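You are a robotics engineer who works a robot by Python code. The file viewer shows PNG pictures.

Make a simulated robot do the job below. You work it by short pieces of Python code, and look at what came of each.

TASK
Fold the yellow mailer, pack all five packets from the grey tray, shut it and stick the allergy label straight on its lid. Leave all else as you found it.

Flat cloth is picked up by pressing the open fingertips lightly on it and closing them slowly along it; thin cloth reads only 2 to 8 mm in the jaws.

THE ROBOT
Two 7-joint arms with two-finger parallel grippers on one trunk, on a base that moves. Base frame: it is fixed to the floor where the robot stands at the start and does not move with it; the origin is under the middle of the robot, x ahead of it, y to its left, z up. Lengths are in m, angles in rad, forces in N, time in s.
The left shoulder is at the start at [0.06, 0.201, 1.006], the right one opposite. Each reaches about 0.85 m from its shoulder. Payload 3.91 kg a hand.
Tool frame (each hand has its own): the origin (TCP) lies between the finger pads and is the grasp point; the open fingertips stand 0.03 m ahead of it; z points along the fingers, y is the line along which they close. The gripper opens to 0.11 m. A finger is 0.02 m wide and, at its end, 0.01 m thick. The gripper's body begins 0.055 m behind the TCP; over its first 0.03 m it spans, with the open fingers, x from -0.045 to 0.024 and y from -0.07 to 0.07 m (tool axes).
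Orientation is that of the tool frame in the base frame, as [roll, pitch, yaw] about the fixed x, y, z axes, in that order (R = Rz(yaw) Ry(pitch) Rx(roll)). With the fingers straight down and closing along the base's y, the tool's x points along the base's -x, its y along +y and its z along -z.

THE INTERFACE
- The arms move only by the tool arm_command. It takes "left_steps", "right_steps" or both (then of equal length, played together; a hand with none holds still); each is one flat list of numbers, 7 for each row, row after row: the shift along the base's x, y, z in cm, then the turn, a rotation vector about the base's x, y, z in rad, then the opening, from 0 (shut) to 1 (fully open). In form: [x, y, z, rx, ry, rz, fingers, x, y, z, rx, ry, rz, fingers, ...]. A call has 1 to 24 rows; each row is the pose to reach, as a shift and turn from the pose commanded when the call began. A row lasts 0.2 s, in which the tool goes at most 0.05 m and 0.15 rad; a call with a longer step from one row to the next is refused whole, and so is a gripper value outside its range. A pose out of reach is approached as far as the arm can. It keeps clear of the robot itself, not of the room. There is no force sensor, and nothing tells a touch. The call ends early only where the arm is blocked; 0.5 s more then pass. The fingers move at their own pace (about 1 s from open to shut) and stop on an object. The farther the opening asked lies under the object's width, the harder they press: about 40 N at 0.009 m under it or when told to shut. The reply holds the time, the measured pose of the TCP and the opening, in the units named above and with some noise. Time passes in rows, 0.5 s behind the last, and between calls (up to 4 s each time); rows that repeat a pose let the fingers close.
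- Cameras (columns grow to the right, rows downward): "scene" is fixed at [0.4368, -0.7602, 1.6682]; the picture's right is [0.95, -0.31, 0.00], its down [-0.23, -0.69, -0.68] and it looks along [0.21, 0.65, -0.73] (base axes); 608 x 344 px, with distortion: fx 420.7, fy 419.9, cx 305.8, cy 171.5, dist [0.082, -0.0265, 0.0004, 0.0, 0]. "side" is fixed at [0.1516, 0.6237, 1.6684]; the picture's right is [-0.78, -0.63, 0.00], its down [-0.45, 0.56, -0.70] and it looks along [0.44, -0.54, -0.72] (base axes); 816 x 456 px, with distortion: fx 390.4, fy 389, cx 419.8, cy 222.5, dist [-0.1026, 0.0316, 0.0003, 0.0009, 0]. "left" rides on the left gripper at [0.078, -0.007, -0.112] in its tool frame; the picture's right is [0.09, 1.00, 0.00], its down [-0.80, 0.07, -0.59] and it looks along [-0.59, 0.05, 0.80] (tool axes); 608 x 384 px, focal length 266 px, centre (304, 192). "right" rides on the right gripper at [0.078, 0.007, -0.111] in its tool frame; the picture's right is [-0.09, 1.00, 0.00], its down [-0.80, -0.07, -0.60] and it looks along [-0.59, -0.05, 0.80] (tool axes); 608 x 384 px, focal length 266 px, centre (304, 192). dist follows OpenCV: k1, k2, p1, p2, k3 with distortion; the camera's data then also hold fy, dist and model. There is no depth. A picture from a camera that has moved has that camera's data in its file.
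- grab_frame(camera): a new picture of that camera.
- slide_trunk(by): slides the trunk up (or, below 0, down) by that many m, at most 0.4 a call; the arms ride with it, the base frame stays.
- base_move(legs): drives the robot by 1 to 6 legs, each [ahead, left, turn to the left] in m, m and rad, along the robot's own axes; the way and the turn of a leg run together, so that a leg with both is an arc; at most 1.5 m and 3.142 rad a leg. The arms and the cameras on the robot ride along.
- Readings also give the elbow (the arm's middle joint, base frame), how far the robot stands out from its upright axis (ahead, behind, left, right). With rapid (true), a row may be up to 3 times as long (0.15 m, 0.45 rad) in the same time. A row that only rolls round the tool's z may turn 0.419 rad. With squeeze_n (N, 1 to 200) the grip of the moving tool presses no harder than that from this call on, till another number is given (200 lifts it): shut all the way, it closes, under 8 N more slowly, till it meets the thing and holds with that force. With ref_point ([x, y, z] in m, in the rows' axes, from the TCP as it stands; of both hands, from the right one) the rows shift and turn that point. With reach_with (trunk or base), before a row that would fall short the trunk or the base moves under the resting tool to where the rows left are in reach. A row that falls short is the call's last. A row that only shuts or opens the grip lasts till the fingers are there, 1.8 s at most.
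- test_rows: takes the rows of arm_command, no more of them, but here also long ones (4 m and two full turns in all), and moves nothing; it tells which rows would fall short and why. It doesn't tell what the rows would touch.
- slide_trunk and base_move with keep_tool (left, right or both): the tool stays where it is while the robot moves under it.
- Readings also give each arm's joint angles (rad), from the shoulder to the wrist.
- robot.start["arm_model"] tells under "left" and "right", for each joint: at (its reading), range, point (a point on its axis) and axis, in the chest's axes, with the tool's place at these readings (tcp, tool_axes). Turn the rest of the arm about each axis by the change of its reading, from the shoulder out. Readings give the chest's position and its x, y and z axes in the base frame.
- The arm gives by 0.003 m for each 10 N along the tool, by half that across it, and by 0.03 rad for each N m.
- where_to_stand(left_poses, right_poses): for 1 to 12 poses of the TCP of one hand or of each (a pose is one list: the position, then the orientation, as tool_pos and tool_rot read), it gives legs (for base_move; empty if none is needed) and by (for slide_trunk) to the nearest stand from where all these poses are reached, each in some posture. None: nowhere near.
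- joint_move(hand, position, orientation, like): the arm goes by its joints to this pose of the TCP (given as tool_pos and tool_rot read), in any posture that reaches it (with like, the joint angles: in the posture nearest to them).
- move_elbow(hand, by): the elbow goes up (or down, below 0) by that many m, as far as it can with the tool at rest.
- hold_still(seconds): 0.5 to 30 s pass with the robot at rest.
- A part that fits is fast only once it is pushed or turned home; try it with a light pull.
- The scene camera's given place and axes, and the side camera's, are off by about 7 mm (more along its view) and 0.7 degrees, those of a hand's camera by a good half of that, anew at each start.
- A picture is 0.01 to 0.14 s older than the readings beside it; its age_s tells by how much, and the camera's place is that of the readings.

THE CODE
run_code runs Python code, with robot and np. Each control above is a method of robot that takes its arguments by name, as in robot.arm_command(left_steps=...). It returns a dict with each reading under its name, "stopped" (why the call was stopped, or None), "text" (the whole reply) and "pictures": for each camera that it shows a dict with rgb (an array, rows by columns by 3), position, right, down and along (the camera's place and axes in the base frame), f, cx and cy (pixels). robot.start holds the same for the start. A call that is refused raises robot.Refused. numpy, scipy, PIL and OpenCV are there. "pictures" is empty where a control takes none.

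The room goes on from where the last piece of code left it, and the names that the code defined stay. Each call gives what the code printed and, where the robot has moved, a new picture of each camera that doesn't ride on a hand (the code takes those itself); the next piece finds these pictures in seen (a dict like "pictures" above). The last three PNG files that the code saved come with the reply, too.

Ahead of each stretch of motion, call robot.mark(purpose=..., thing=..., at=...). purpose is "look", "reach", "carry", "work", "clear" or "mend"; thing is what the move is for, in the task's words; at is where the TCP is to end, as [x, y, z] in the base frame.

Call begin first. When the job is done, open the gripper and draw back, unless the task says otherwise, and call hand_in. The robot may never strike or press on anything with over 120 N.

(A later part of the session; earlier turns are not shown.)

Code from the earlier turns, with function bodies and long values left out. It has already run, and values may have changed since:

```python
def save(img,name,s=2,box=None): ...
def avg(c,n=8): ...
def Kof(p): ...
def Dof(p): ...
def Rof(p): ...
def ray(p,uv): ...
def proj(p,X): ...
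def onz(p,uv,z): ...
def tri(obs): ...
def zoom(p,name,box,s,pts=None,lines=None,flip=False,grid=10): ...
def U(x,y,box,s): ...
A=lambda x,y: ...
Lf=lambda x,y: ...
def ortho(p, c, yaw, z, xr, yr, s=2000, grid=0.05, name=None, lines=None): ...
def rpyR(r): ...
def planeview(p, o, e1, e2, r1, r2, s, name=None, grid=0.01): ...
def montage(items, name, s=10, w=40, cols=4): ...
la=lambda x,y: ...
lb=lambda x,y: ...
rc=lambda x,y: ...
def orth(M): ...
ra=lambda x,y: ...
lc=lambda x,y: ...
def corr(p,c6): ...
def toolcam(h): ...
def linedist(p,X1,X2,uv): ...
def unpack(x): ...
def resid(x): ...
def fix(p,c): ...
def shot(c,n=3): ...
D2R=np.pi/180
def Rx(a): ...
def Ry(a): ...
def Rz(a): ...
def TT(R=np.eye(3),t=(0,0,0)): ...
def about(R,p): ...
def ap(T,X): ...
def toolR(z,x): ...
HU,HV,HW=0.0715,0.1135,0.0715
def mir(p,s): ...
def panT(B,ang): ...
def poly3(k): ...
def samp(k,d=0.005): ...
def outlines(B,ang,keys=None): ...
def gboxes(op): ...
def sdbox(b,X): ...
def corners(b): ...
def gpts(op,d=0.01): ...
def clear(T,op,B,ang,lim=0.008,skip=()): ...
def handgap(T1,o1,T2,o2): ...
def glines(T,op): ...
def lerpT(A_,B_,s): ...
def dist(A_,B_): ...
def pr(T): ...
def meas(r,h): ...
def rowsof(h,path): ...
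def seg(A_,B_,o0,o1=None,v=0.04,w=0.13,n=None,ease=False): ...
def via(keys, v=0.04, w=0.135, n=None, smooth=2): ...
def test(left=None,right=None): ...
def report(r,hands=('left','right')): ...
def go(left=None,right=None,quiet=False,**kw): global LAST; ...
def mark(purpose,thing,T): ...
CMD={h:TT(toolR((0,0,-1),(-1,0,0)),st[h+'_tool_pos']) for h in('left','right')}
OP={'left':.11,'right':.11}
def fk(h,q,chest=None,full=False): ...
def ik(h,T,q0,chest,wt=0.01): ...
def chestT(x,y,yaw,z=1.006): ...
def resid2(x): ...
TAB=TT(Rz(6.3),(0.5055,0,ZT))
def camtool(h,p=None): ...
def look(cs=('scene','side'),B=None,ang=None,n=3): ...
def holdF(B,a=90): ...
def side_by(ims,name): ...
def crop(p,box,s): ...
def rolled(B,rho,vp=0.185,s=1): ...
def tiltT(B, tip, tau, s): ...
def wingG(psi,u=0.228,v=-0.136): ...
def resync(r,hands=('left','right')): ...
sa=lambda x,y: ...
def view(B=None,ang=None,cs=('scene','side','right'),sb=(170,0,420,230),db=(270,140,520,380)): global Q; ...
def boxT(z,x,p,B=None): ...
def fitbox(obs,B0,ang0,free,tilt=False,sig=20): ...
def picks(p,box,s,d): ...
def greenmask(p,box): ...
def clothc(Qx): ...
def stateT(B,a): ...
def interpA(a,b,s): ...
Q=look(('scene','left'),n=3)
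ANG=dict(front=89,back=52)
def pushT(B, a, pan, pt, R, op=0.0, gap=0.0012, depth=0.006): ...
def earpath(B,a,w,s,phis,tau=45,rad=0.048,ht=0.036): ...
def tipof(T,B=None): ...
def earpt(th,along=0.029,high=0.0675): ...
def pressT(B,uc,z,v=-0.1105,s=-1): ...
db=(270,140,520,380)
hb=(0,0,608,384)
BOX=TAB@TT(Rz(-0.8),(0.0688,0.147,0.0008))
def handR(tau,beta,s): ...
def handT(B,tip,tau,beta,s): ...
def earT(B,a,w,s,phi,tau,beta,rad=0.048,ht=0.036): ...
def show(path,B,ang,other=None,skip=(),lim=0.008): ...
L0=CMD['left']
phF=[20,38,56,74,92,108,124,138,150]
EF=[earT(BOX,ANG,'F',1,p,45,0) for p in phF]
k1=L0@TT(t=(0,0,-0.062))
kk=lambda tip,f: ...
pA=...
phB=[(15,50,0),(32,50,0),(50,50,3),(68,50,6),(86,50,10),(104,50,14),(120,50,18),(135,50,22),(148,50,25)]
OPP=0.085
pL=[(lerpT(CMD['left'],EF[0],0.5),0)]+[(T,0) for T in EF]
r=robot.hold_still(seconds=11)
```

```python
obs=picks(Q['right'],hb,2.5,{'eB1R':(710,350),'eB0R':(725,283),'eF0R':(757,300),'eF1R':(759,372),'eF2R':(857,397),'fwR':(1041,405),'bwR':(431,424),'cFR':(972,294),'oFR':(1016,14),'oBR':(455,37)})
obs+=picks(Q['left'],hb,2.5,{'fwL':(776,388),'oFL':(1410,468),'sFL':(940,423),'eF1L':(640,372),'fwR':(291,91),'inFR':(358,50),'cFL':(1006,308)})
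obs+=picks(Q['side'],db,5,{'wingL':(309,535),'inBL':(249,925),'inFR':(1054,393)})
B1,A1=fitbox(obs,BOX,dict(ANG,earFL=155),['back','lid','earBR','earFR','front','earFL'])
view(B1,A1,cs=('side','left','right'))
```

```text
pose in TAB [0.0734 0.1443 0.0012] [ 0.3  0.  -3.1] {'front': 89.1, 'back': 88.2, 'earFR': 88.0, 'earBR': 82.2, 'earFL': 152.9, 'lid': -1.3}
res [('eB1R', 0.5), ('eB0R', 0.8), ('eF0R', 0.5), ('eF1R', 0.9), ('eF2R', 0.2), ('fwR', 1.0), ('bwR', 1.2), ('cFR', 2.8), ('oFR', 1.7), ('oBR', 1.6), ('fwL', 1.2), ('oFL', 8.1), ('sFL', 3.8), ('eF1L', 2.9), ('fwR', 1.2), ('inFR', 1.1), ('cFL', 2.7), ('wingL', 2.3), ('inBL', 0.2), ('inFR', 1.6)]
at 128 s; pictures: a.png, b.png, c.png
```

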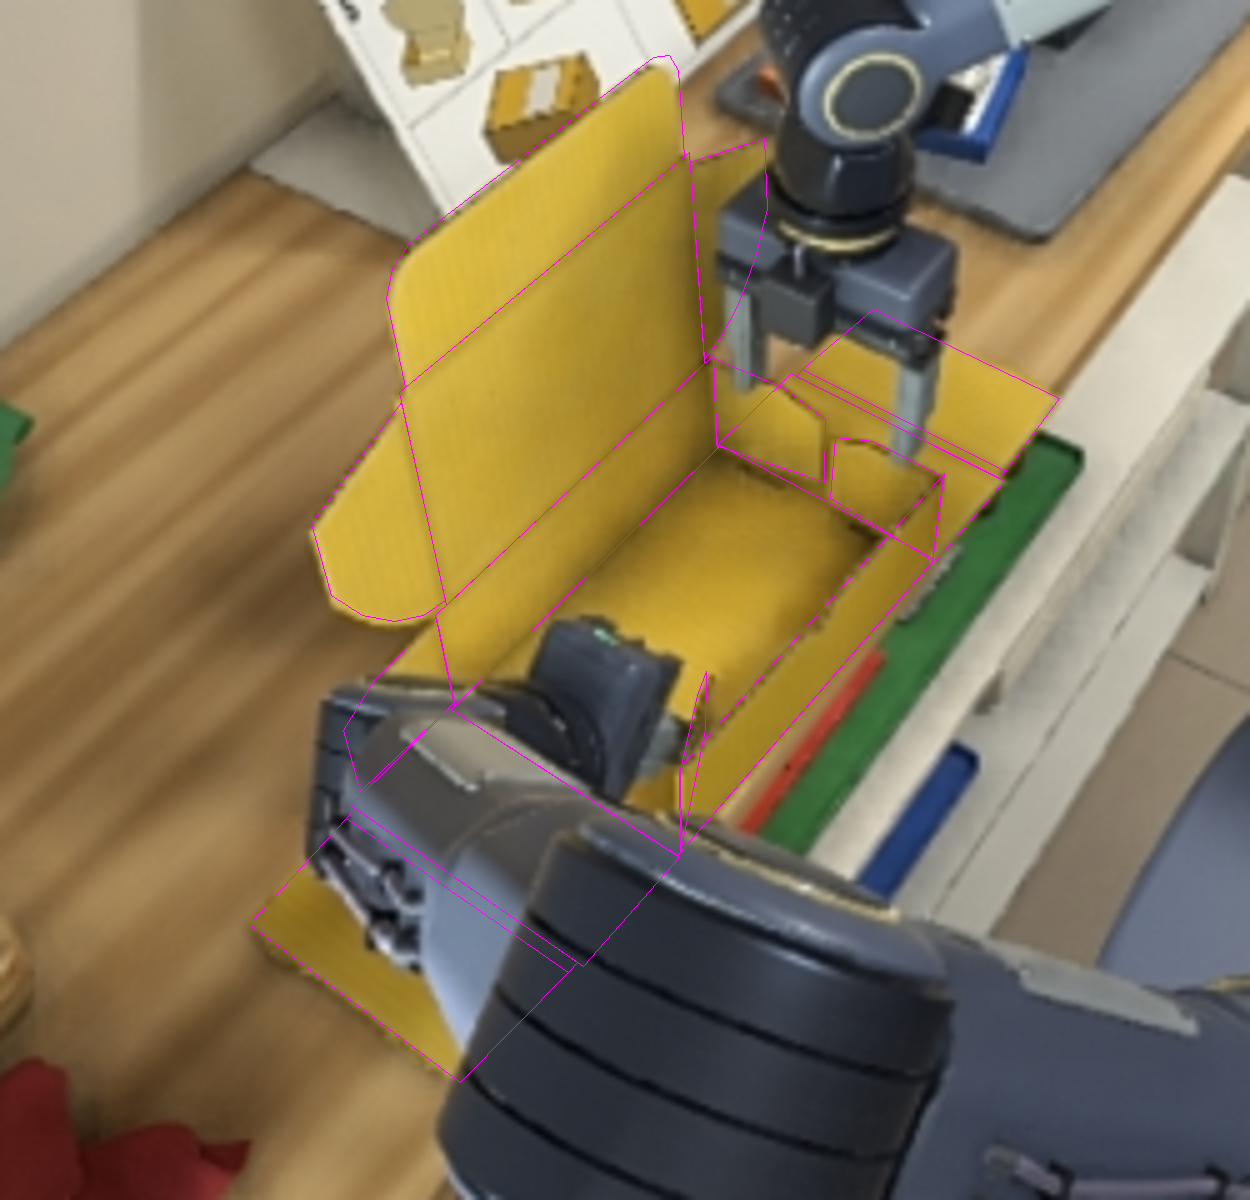

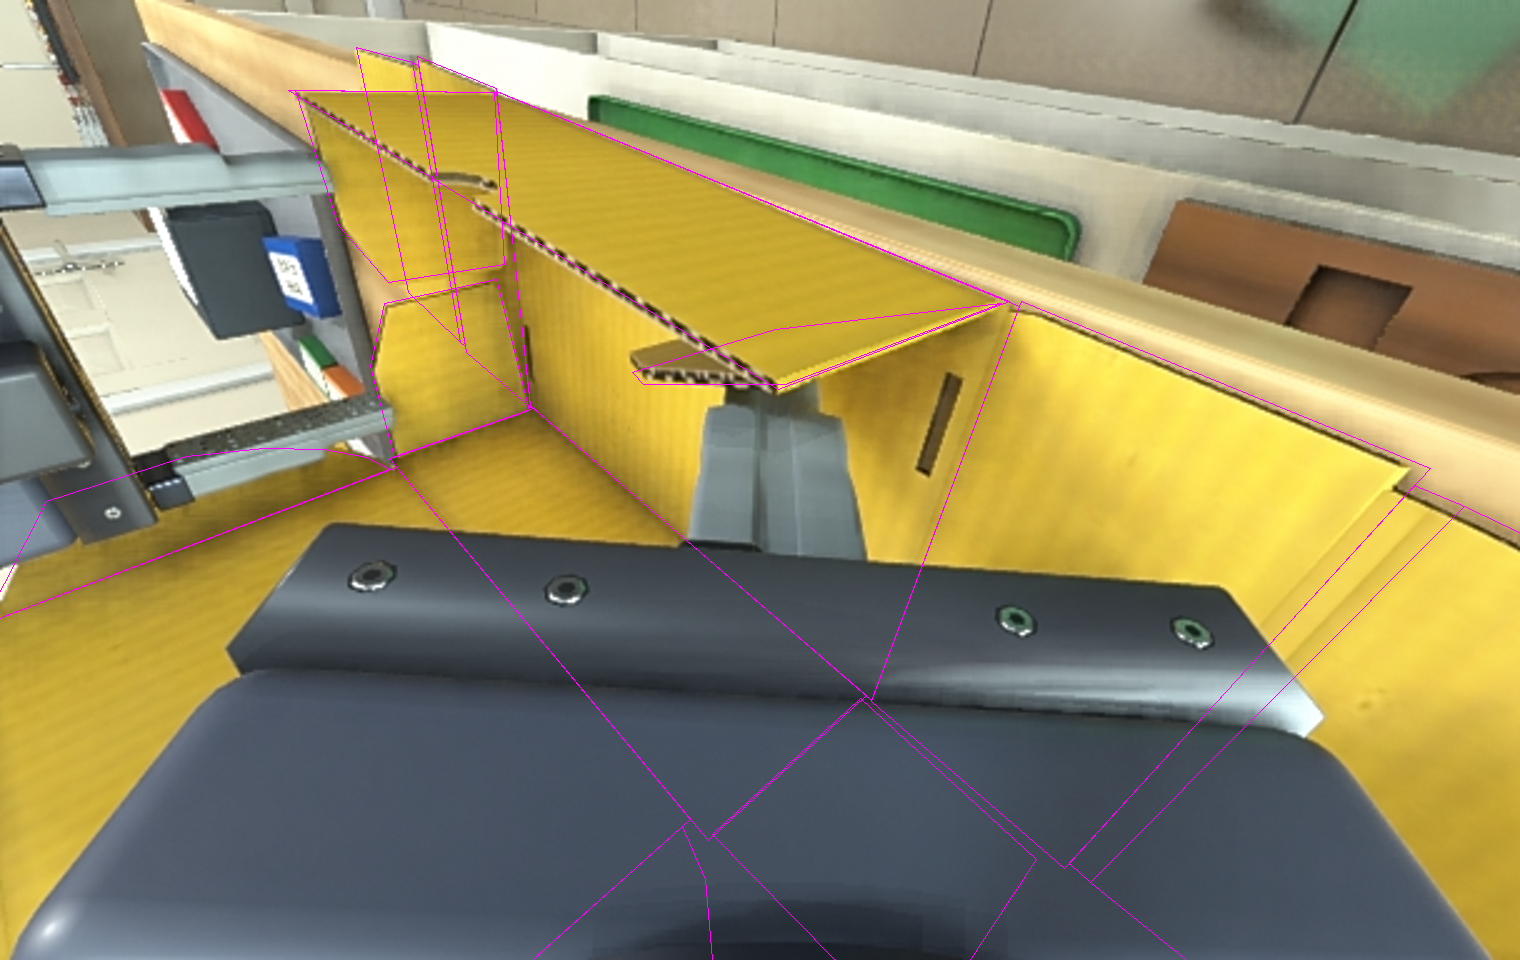

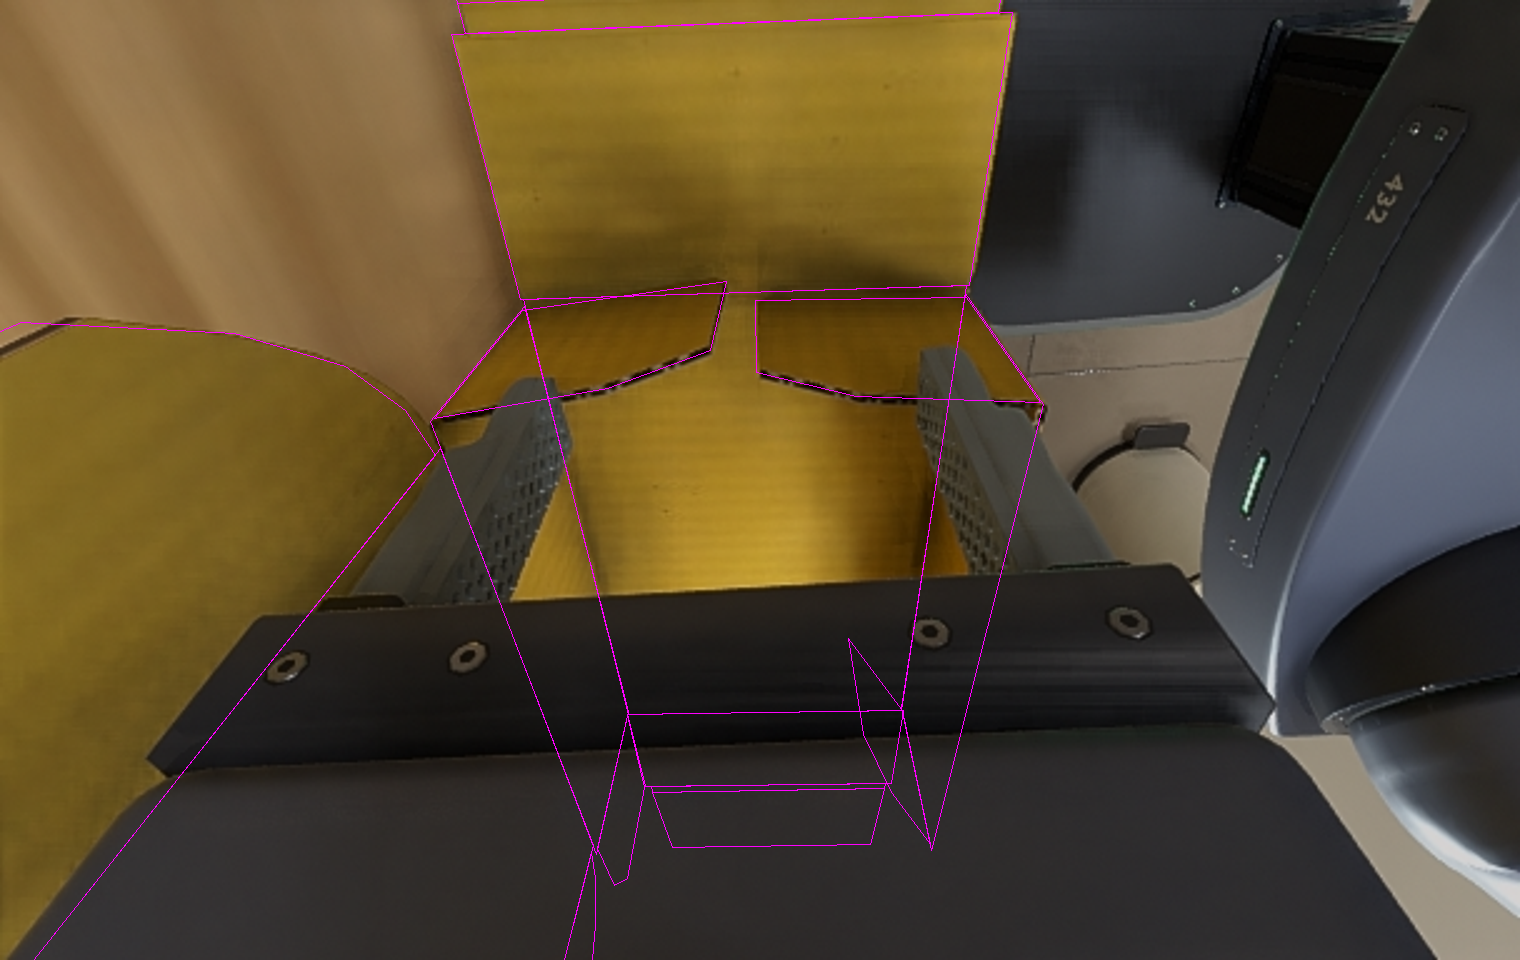

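```python
BOX=TAB@TT(Rz(-3.0),(0.0735,0.1447,0.0008)); ANG.update(back=88,front=89,earBR=82,earFR=88,earFL=90,lid=-1)
Bm=TAB@TT(Rz(-1.8),(0.0711,0.146,0.0008))   # expected once the push turns it back
phB=[(15,50,0),(32,50,0),(50,50,3),(68,50,6),(86,50,10),(104,50,14),(120,50,18),(135,50,22),(148,50,25)]
EB=[earT(lerpT(BOX,Bm,min(1,i/2)),ANG,'B',1,p,ta,be,rad=0.051,ht=0.032) for i,(p,ta,be) in enumerate(phB)]
keys=[(CMD['left'],0)]+[(handT(BOX,t,ta,0,1),0) for t,ta in(((-0.008,0.09,0.033),45),((0.014,0.135,0.034),47),((0.032,0.198,0.034),50),((0.075,0.207,0.032),50),((0.108,0.19,0.029),50),((0.102,0.161,0.028),50))]+[(EB[0],0)]
pA=via(keys,v=0.032,smooth=1)
show(pA,BOX,ANG,lim=0.012)
pL=pA+[(T,0) for T in EB[1:]]
print(len(pL),test(left=pL))
```

```text
[-0.0152  0.0873  0.0329] 0.0 {'tip+:earFL': -2.1, 'fin+:earFL': -0.9, 'tip-:earFL': 2.0, 'fin-:earFL': -4.3} 
[0.0027 0.112  0.0335] 0.0 {'tip+:earFL': 1.8, 'tip-:earFL': -2.6} 
[0.0152 0.1402 0.034 ] 0.0 {} 
[0.0239 0.1698 0.034 ] 0.0 {} 
[0.0373 0.1969 0.0337] 0.0 {} 
[0.0674 0.2046 0.0323] 0.0 {} 
[0.0966 0.1952 0.03  ] 0.0 {} 
[0.1015 0.1676 0.0282] 0.0 {} 
[0.0727 0.1587 0.0281] 0.0 {'tip+:earBL': -4.7, 'fin+:earBL': 2.5, 'tip-:earBL': -4.0, 'fin-:earBL': -3.1} 
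17 every row is in reach
at 128 s; pictures: scene, side
```

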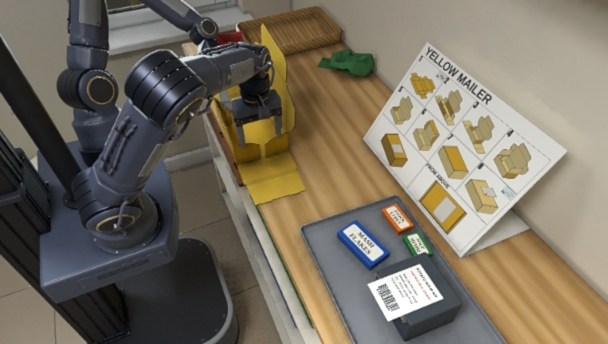

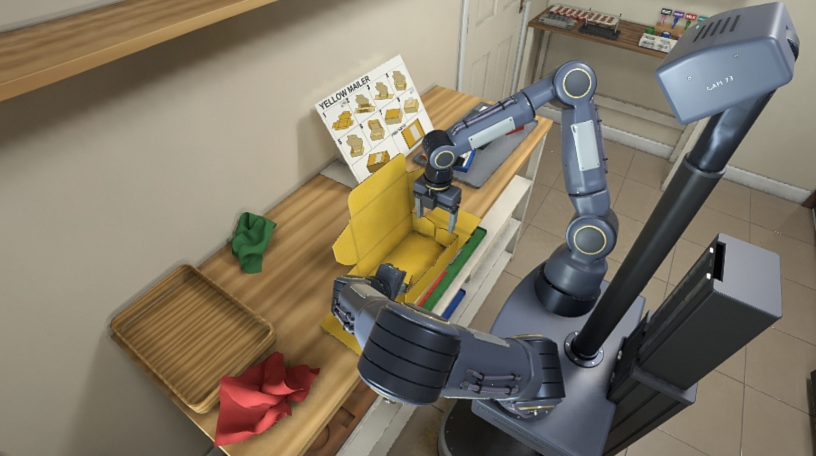

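```python
pL=pA[:-1]+[(lerpT(pA[-2][0],EB[0],0.55),0)]+[(T,0) for T in EB]
mark('work','yellow mailer: fold the left back ear in',pL[-1][0])
Rdn=TT(t=(0,0,-0.0012))@CMD['right']
r=go(left=pL,right=[(Rdn,OPP)])
r=robot.hold_still(seconds=11); LAST=r; report(r)
view(Bm,dict(ANG,earBL=148),cs=('side','left','right'))
```

```text
TEXT: left joints allow a turn about the tool's z of: [3.491, -4.363] | right joints allow a turn about the tool's z of: [5.236, -2.618]
left pos [0.5786 0.2492 0.908 ] err mm [-2.2  1.8  0.6] deg [ 0.05  0.02 -0.2 ] open 0.0000 q [ 0.77  0.62  0.74  2.    0.4   0.51 -0.8 ]
right pos [0.5688 0.0383 0.9588] err mm [-1.5 -1.6  5.1] deg [ 0.13 -0.14 -0.12] open 0.0850 q [-0.03  0.51  0.52  1.78 -0.61  1.17 -0.74]
t 131.9 stopped None chest [0.1416, 0.0775, 1.005]
left pos [0.5789 0.2494 0.9081] err mm [-1.9  2.   0.7] deg [ 0.05  0.02 -0.2 ] open 0.0000 q [ 0.77  0.62  0.74  2.    0.4   0.52 -0.8 ]
right pos [0.5688 0.0383 0.9588] err mm [-1.5 -1.6  5.1] deg [ 0.2  -0.24 -0.41] open 0.0850 q [-0.03  0.51  0.52  1.78 -0.61  1.17 -0.74]
t 142.9 stopped None chest [0.1416, 0.0775, 1.005]
at 143 s; pictures: scene, side, a.png, b.png, c.png
```

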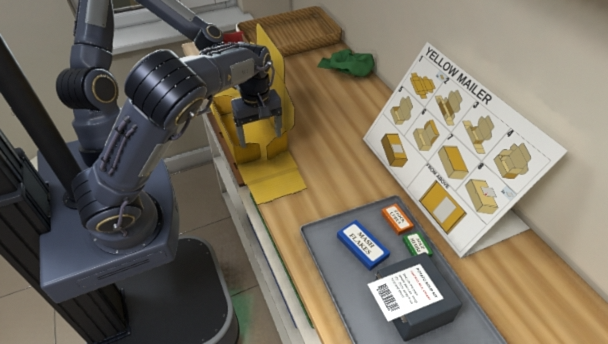

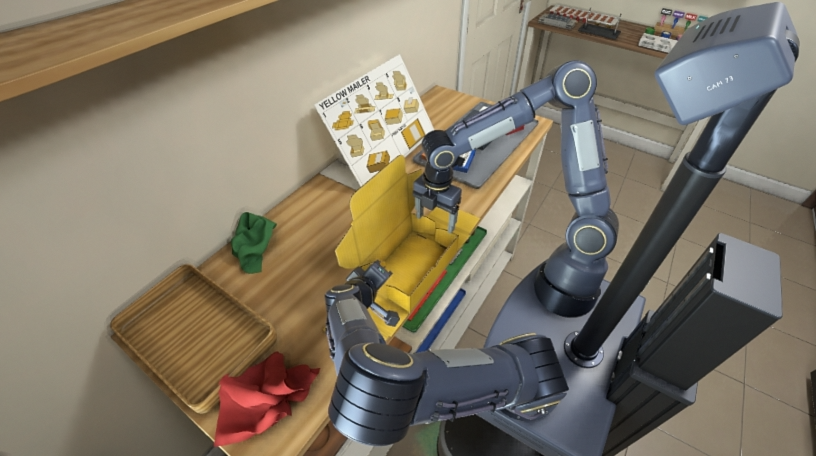

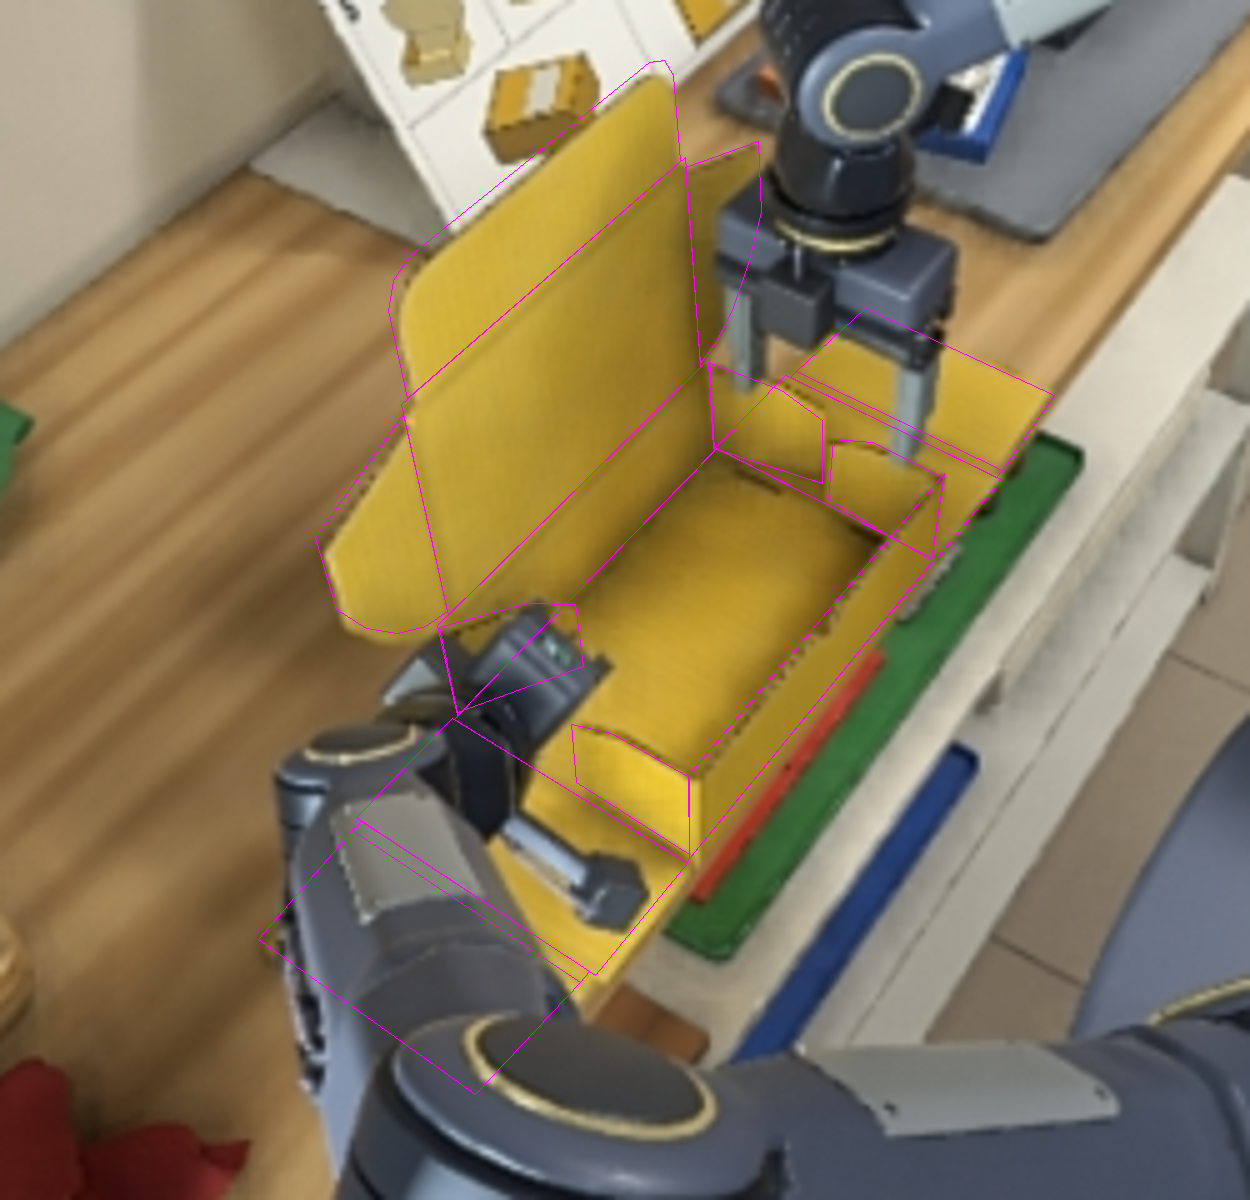

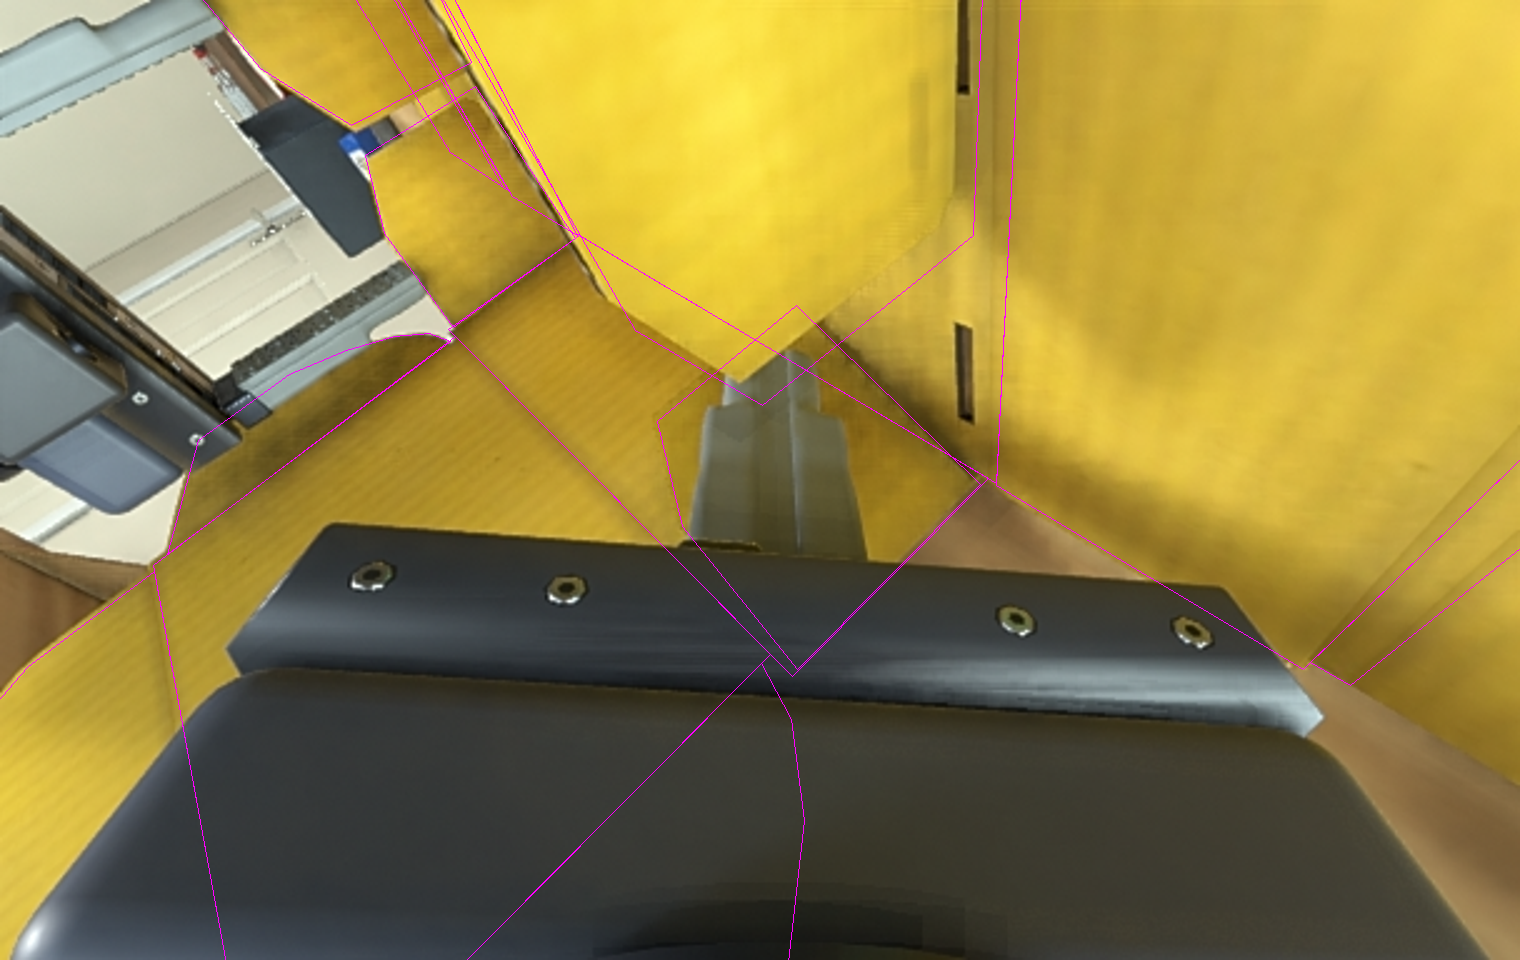

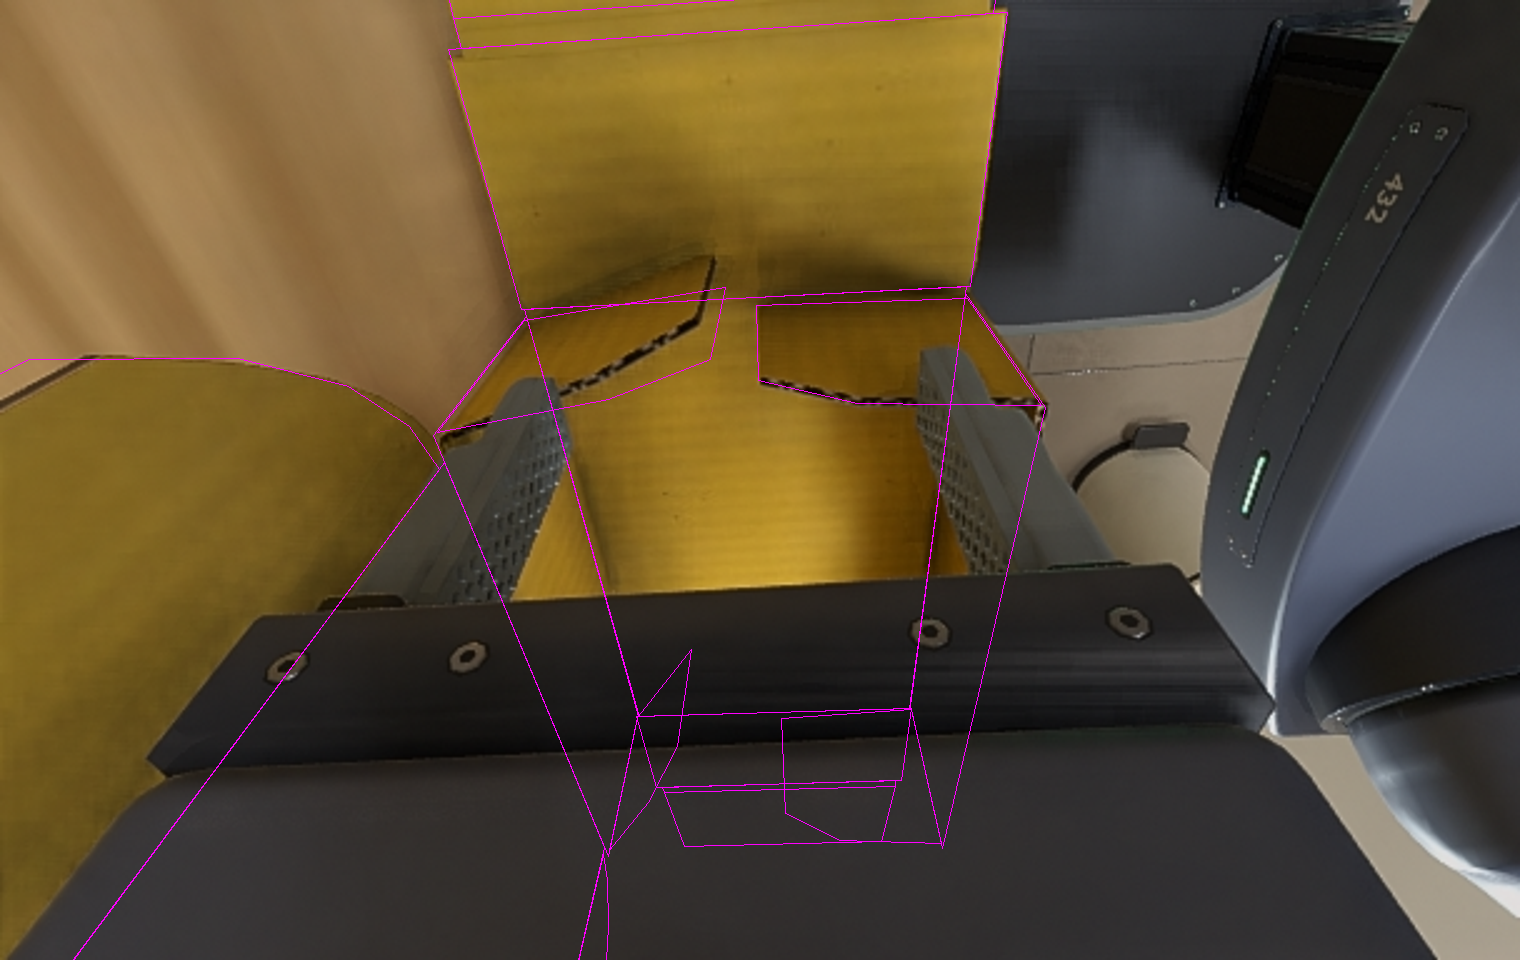

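```python
BOX=TAB@TT(Rz(-0.8),(0.0688,0.1467,0.0008)); ANG.update(back=88.5,front=89,earBR=71,earFR=88,earFL=91,earBL=89,lid=-1)
PIN=lambda B,d=0: handT(B,np.array([0.011,0.1105,0.014])+d*np.array([-0.5,0,0.866]),0,30,1)
keys=[(CMD['left'],0),(handT(BOX,(0.024,0.10,0.04),48,25,1),0),(handT(BOX,(0.012,0.135,0.066),40,26,1),0),(handT(BOX,(-0.01,0.13,0.088),22,28,1),0.012),(PIN(BOX,0.072),0.032)]
pL=via(keys,v=0.03,w=0.135,smooth=1)
show(pL,BOX,ANG,'right',lim=0.012)
show([(PIN(BOX,d),0.032) for d in (0.05,0.025,0)],BOX,ANG,'right',lim=0.016)
print(len(pL),test(left=pL+[(PIN(BOX),0.03)]))
```

```text
[0.0273 0.0935 0.0383] 0.0 {'tip+:earBL': -4.6, 'fin+:earBL': 3.0, 'tip-:earBL': -3.1, 'fin-:earBL': -2.1} 0.191
[0.0181 0.1172 0.0528] 0.0 {'tip-:earFL': 10.9, 'tip+:earBL': 5.8, 'tip-:earBL': -0.2} 0.205
[0.009  0.1336 0.0687] 0.0018 {} 0.211
[-0.0001  0.132   0.078 ] 0.0067 {} 0.196
[-0.0089  0.1296  0.0859] 0.0119 {} 0.181
[-0.0146  0.1237  0.0839] 0.0184 {} 0.162
[-0.0197  0.1171  0.0799] 0.0252 {'tip-:earFL': 10.5} 0.144
[-0.025   0.1105  0.0764] 0.032 {} 0.117
[-0.014   0.1105  0.0573] 0.032 {'tip-:earFL': 14.9} 0.116
[-0.0015  0.1105  0.0356] 0.032 {'tip-:earFL': 14.8, 'fin-:earFL': 15.0, 'tip+:earBL': 14.8} 0.116
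[0.011  0.1105 0.014 ] 0.032 {'tip+:base': 15.8, 'tip-:base': 9.1, 'tip-:earFL': 14.8, 'fin-:earFL': 14.8, 'car-:earFL': 15.5, 'body:earFL': 6.7, 'tip+:earBL': 14.8, 'fin+:earBL': 14.8, 'tip+:outL': 9.0, 'table': 9.8} 0.116
8 every row is in reach
at 143 s; pictures: scene, side
```

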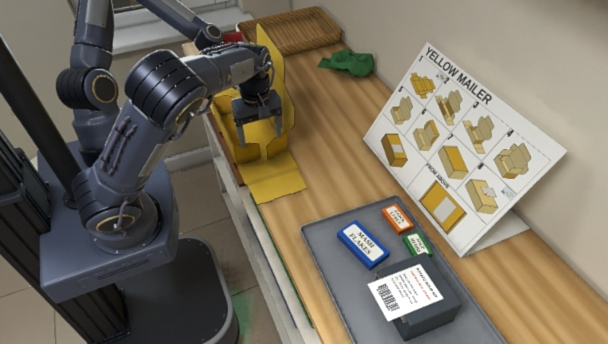

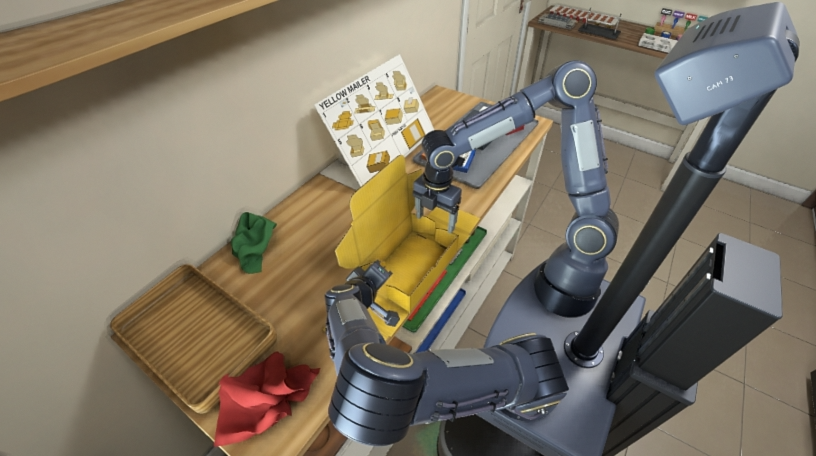

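```python
mark('reach','yellow mailer: the two left ears',PIN(BOX))
r=go(left=pL)
view(BOX,ANG,cs=('side','left','right'))
```

```text
TEXT: left joints allow a turn about the tool's z of: [4.363, -1.745]
left pos [0.5057 0.2595 0.9619] err mm [-1.7 -0.  -0.5] deg [ 0.06  0.16 -0.15] open 0.0316 q [ 0.26  0.13  0.73  2.31 -1.09  0.67  1.2 ]
t 145.0 stopped None chest [0.1411, 0.077, 1.0048]
at 145 s; pictures: scene, side, a.png, b.png, c.png
```

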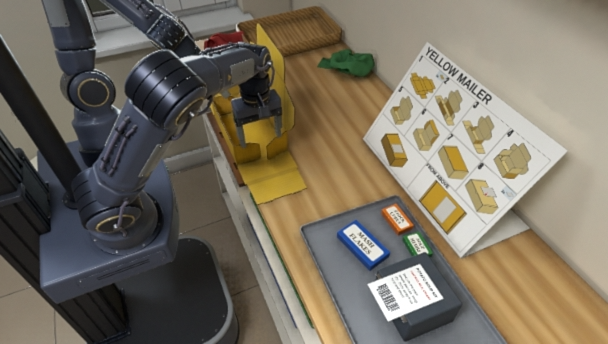

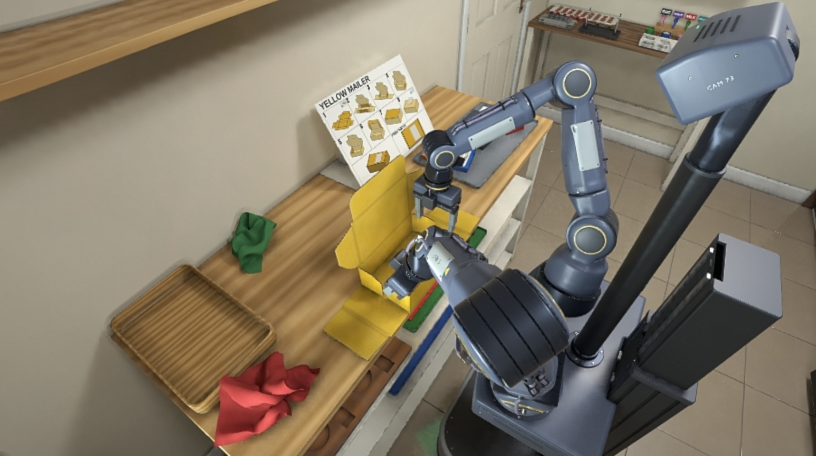

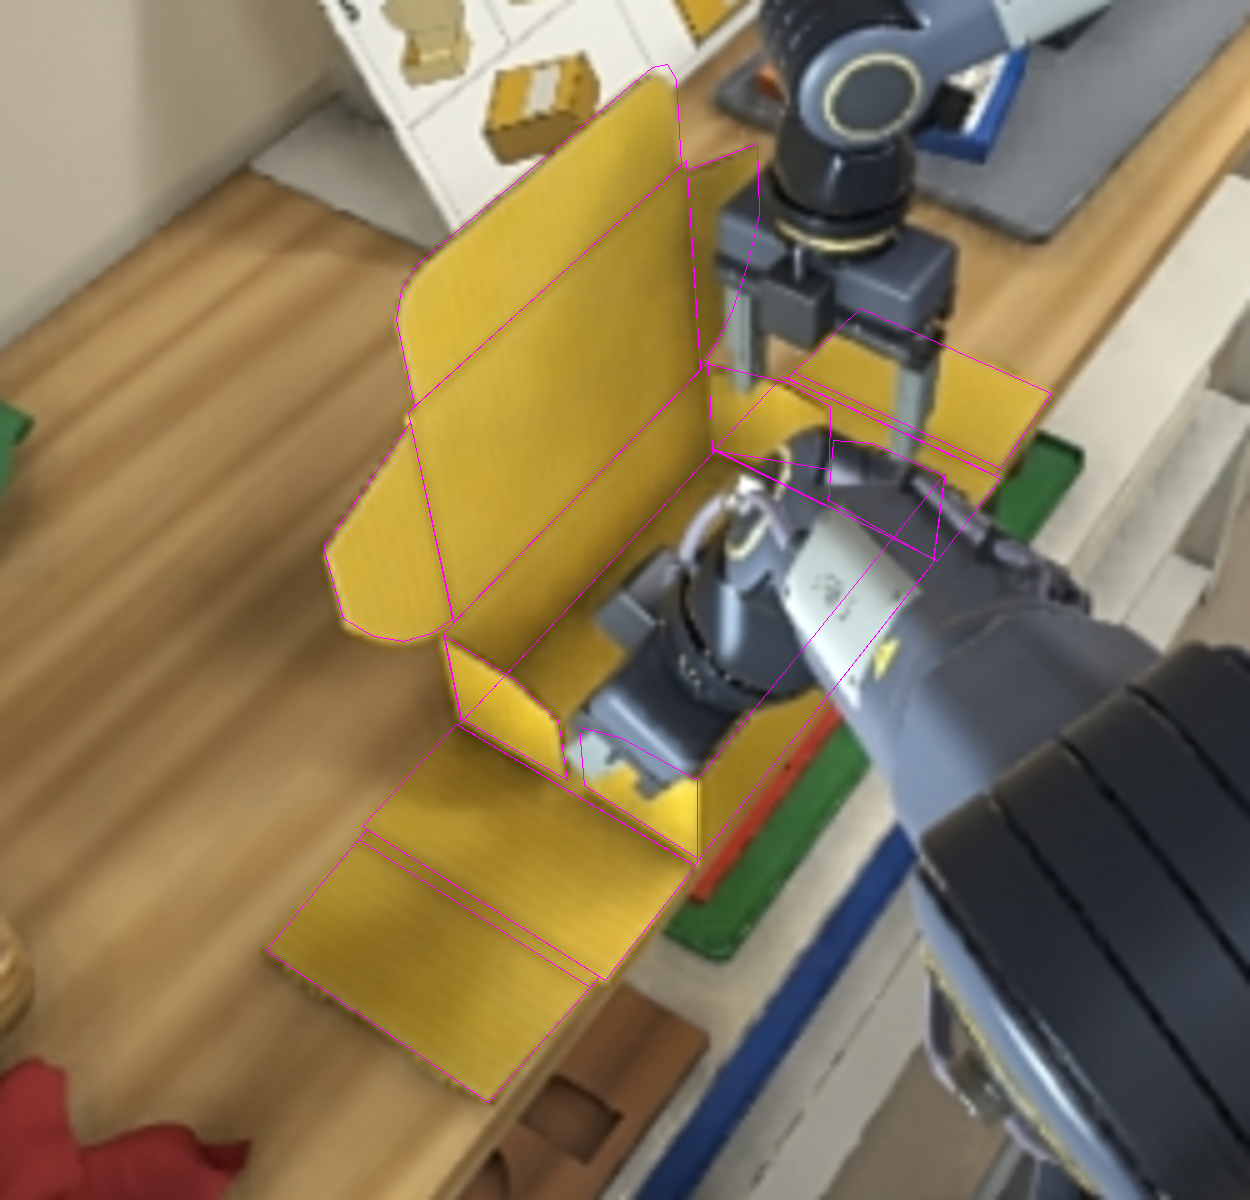

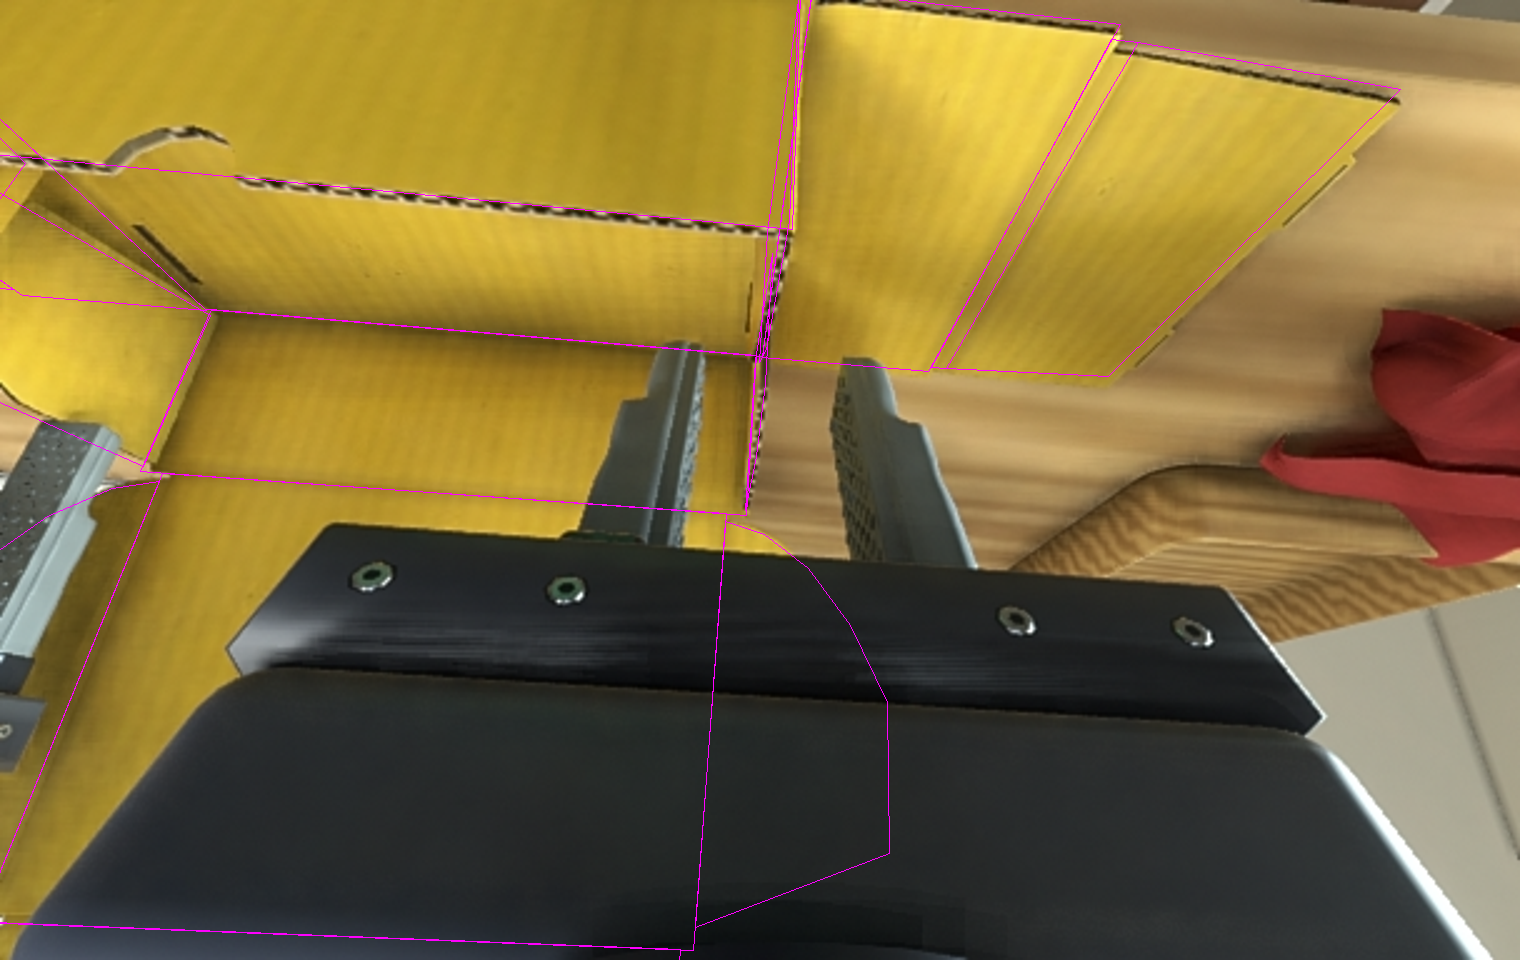

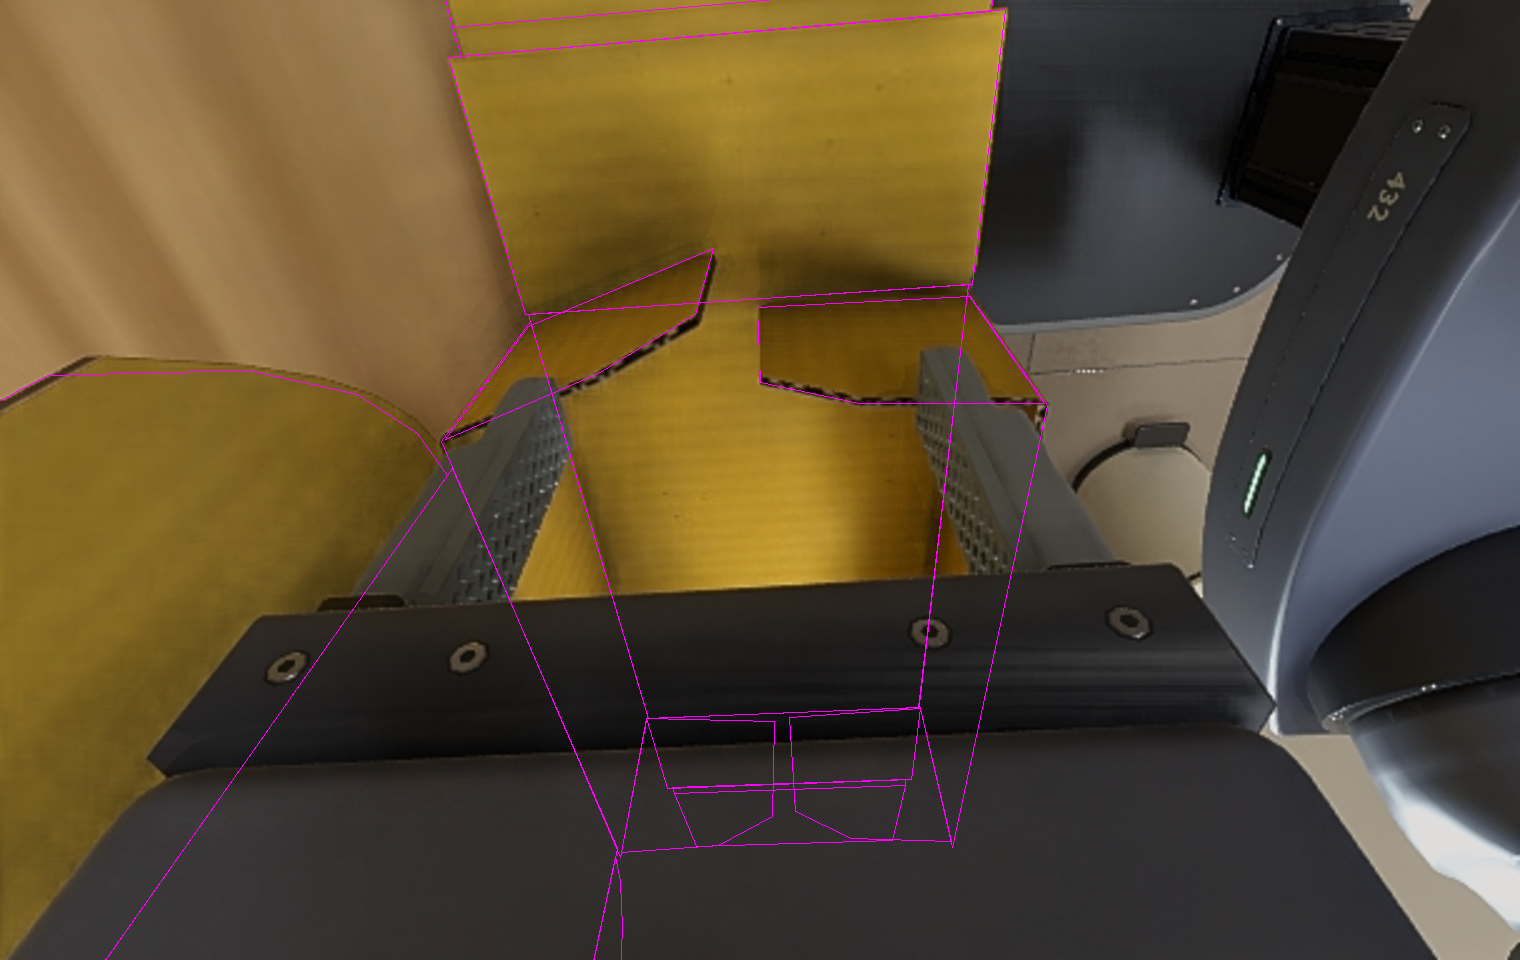

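```python
BOX=TAB@TT(Rz(-0.85),(0.0692,0.147,0.0008))
off=TT(t=(0.0015,0.0003,0))
pL=[(off@PIN(BOX,d),o) for d,o in((0.05,0.028),(0.028,0.022),(0.01,0.016),(0,0.012),(0,0))]
r=go(left=pL,squeeze_n=35)
view(BOX,dict(ANG,earFL=90,earBL=90),cs=('side','left','right'))
```

```text
TEXT: left joints allow a turn about the tool's z of: [4.538, -1.396]
left pos [0.5445 0.2641 0.9005] err mm [-0.7  0.5  0.4] deg [ 0.24 -0.17 -0.07] open 0.0026 q [ 0.24  0.41  0.62  2.27 -1.53  0.67  1.52]
t 147.3 stopped None chest [0.1414, 0.0768, 1.0047]
at 147 s; pictures: scene, side, a.png, b.png, c.png
```

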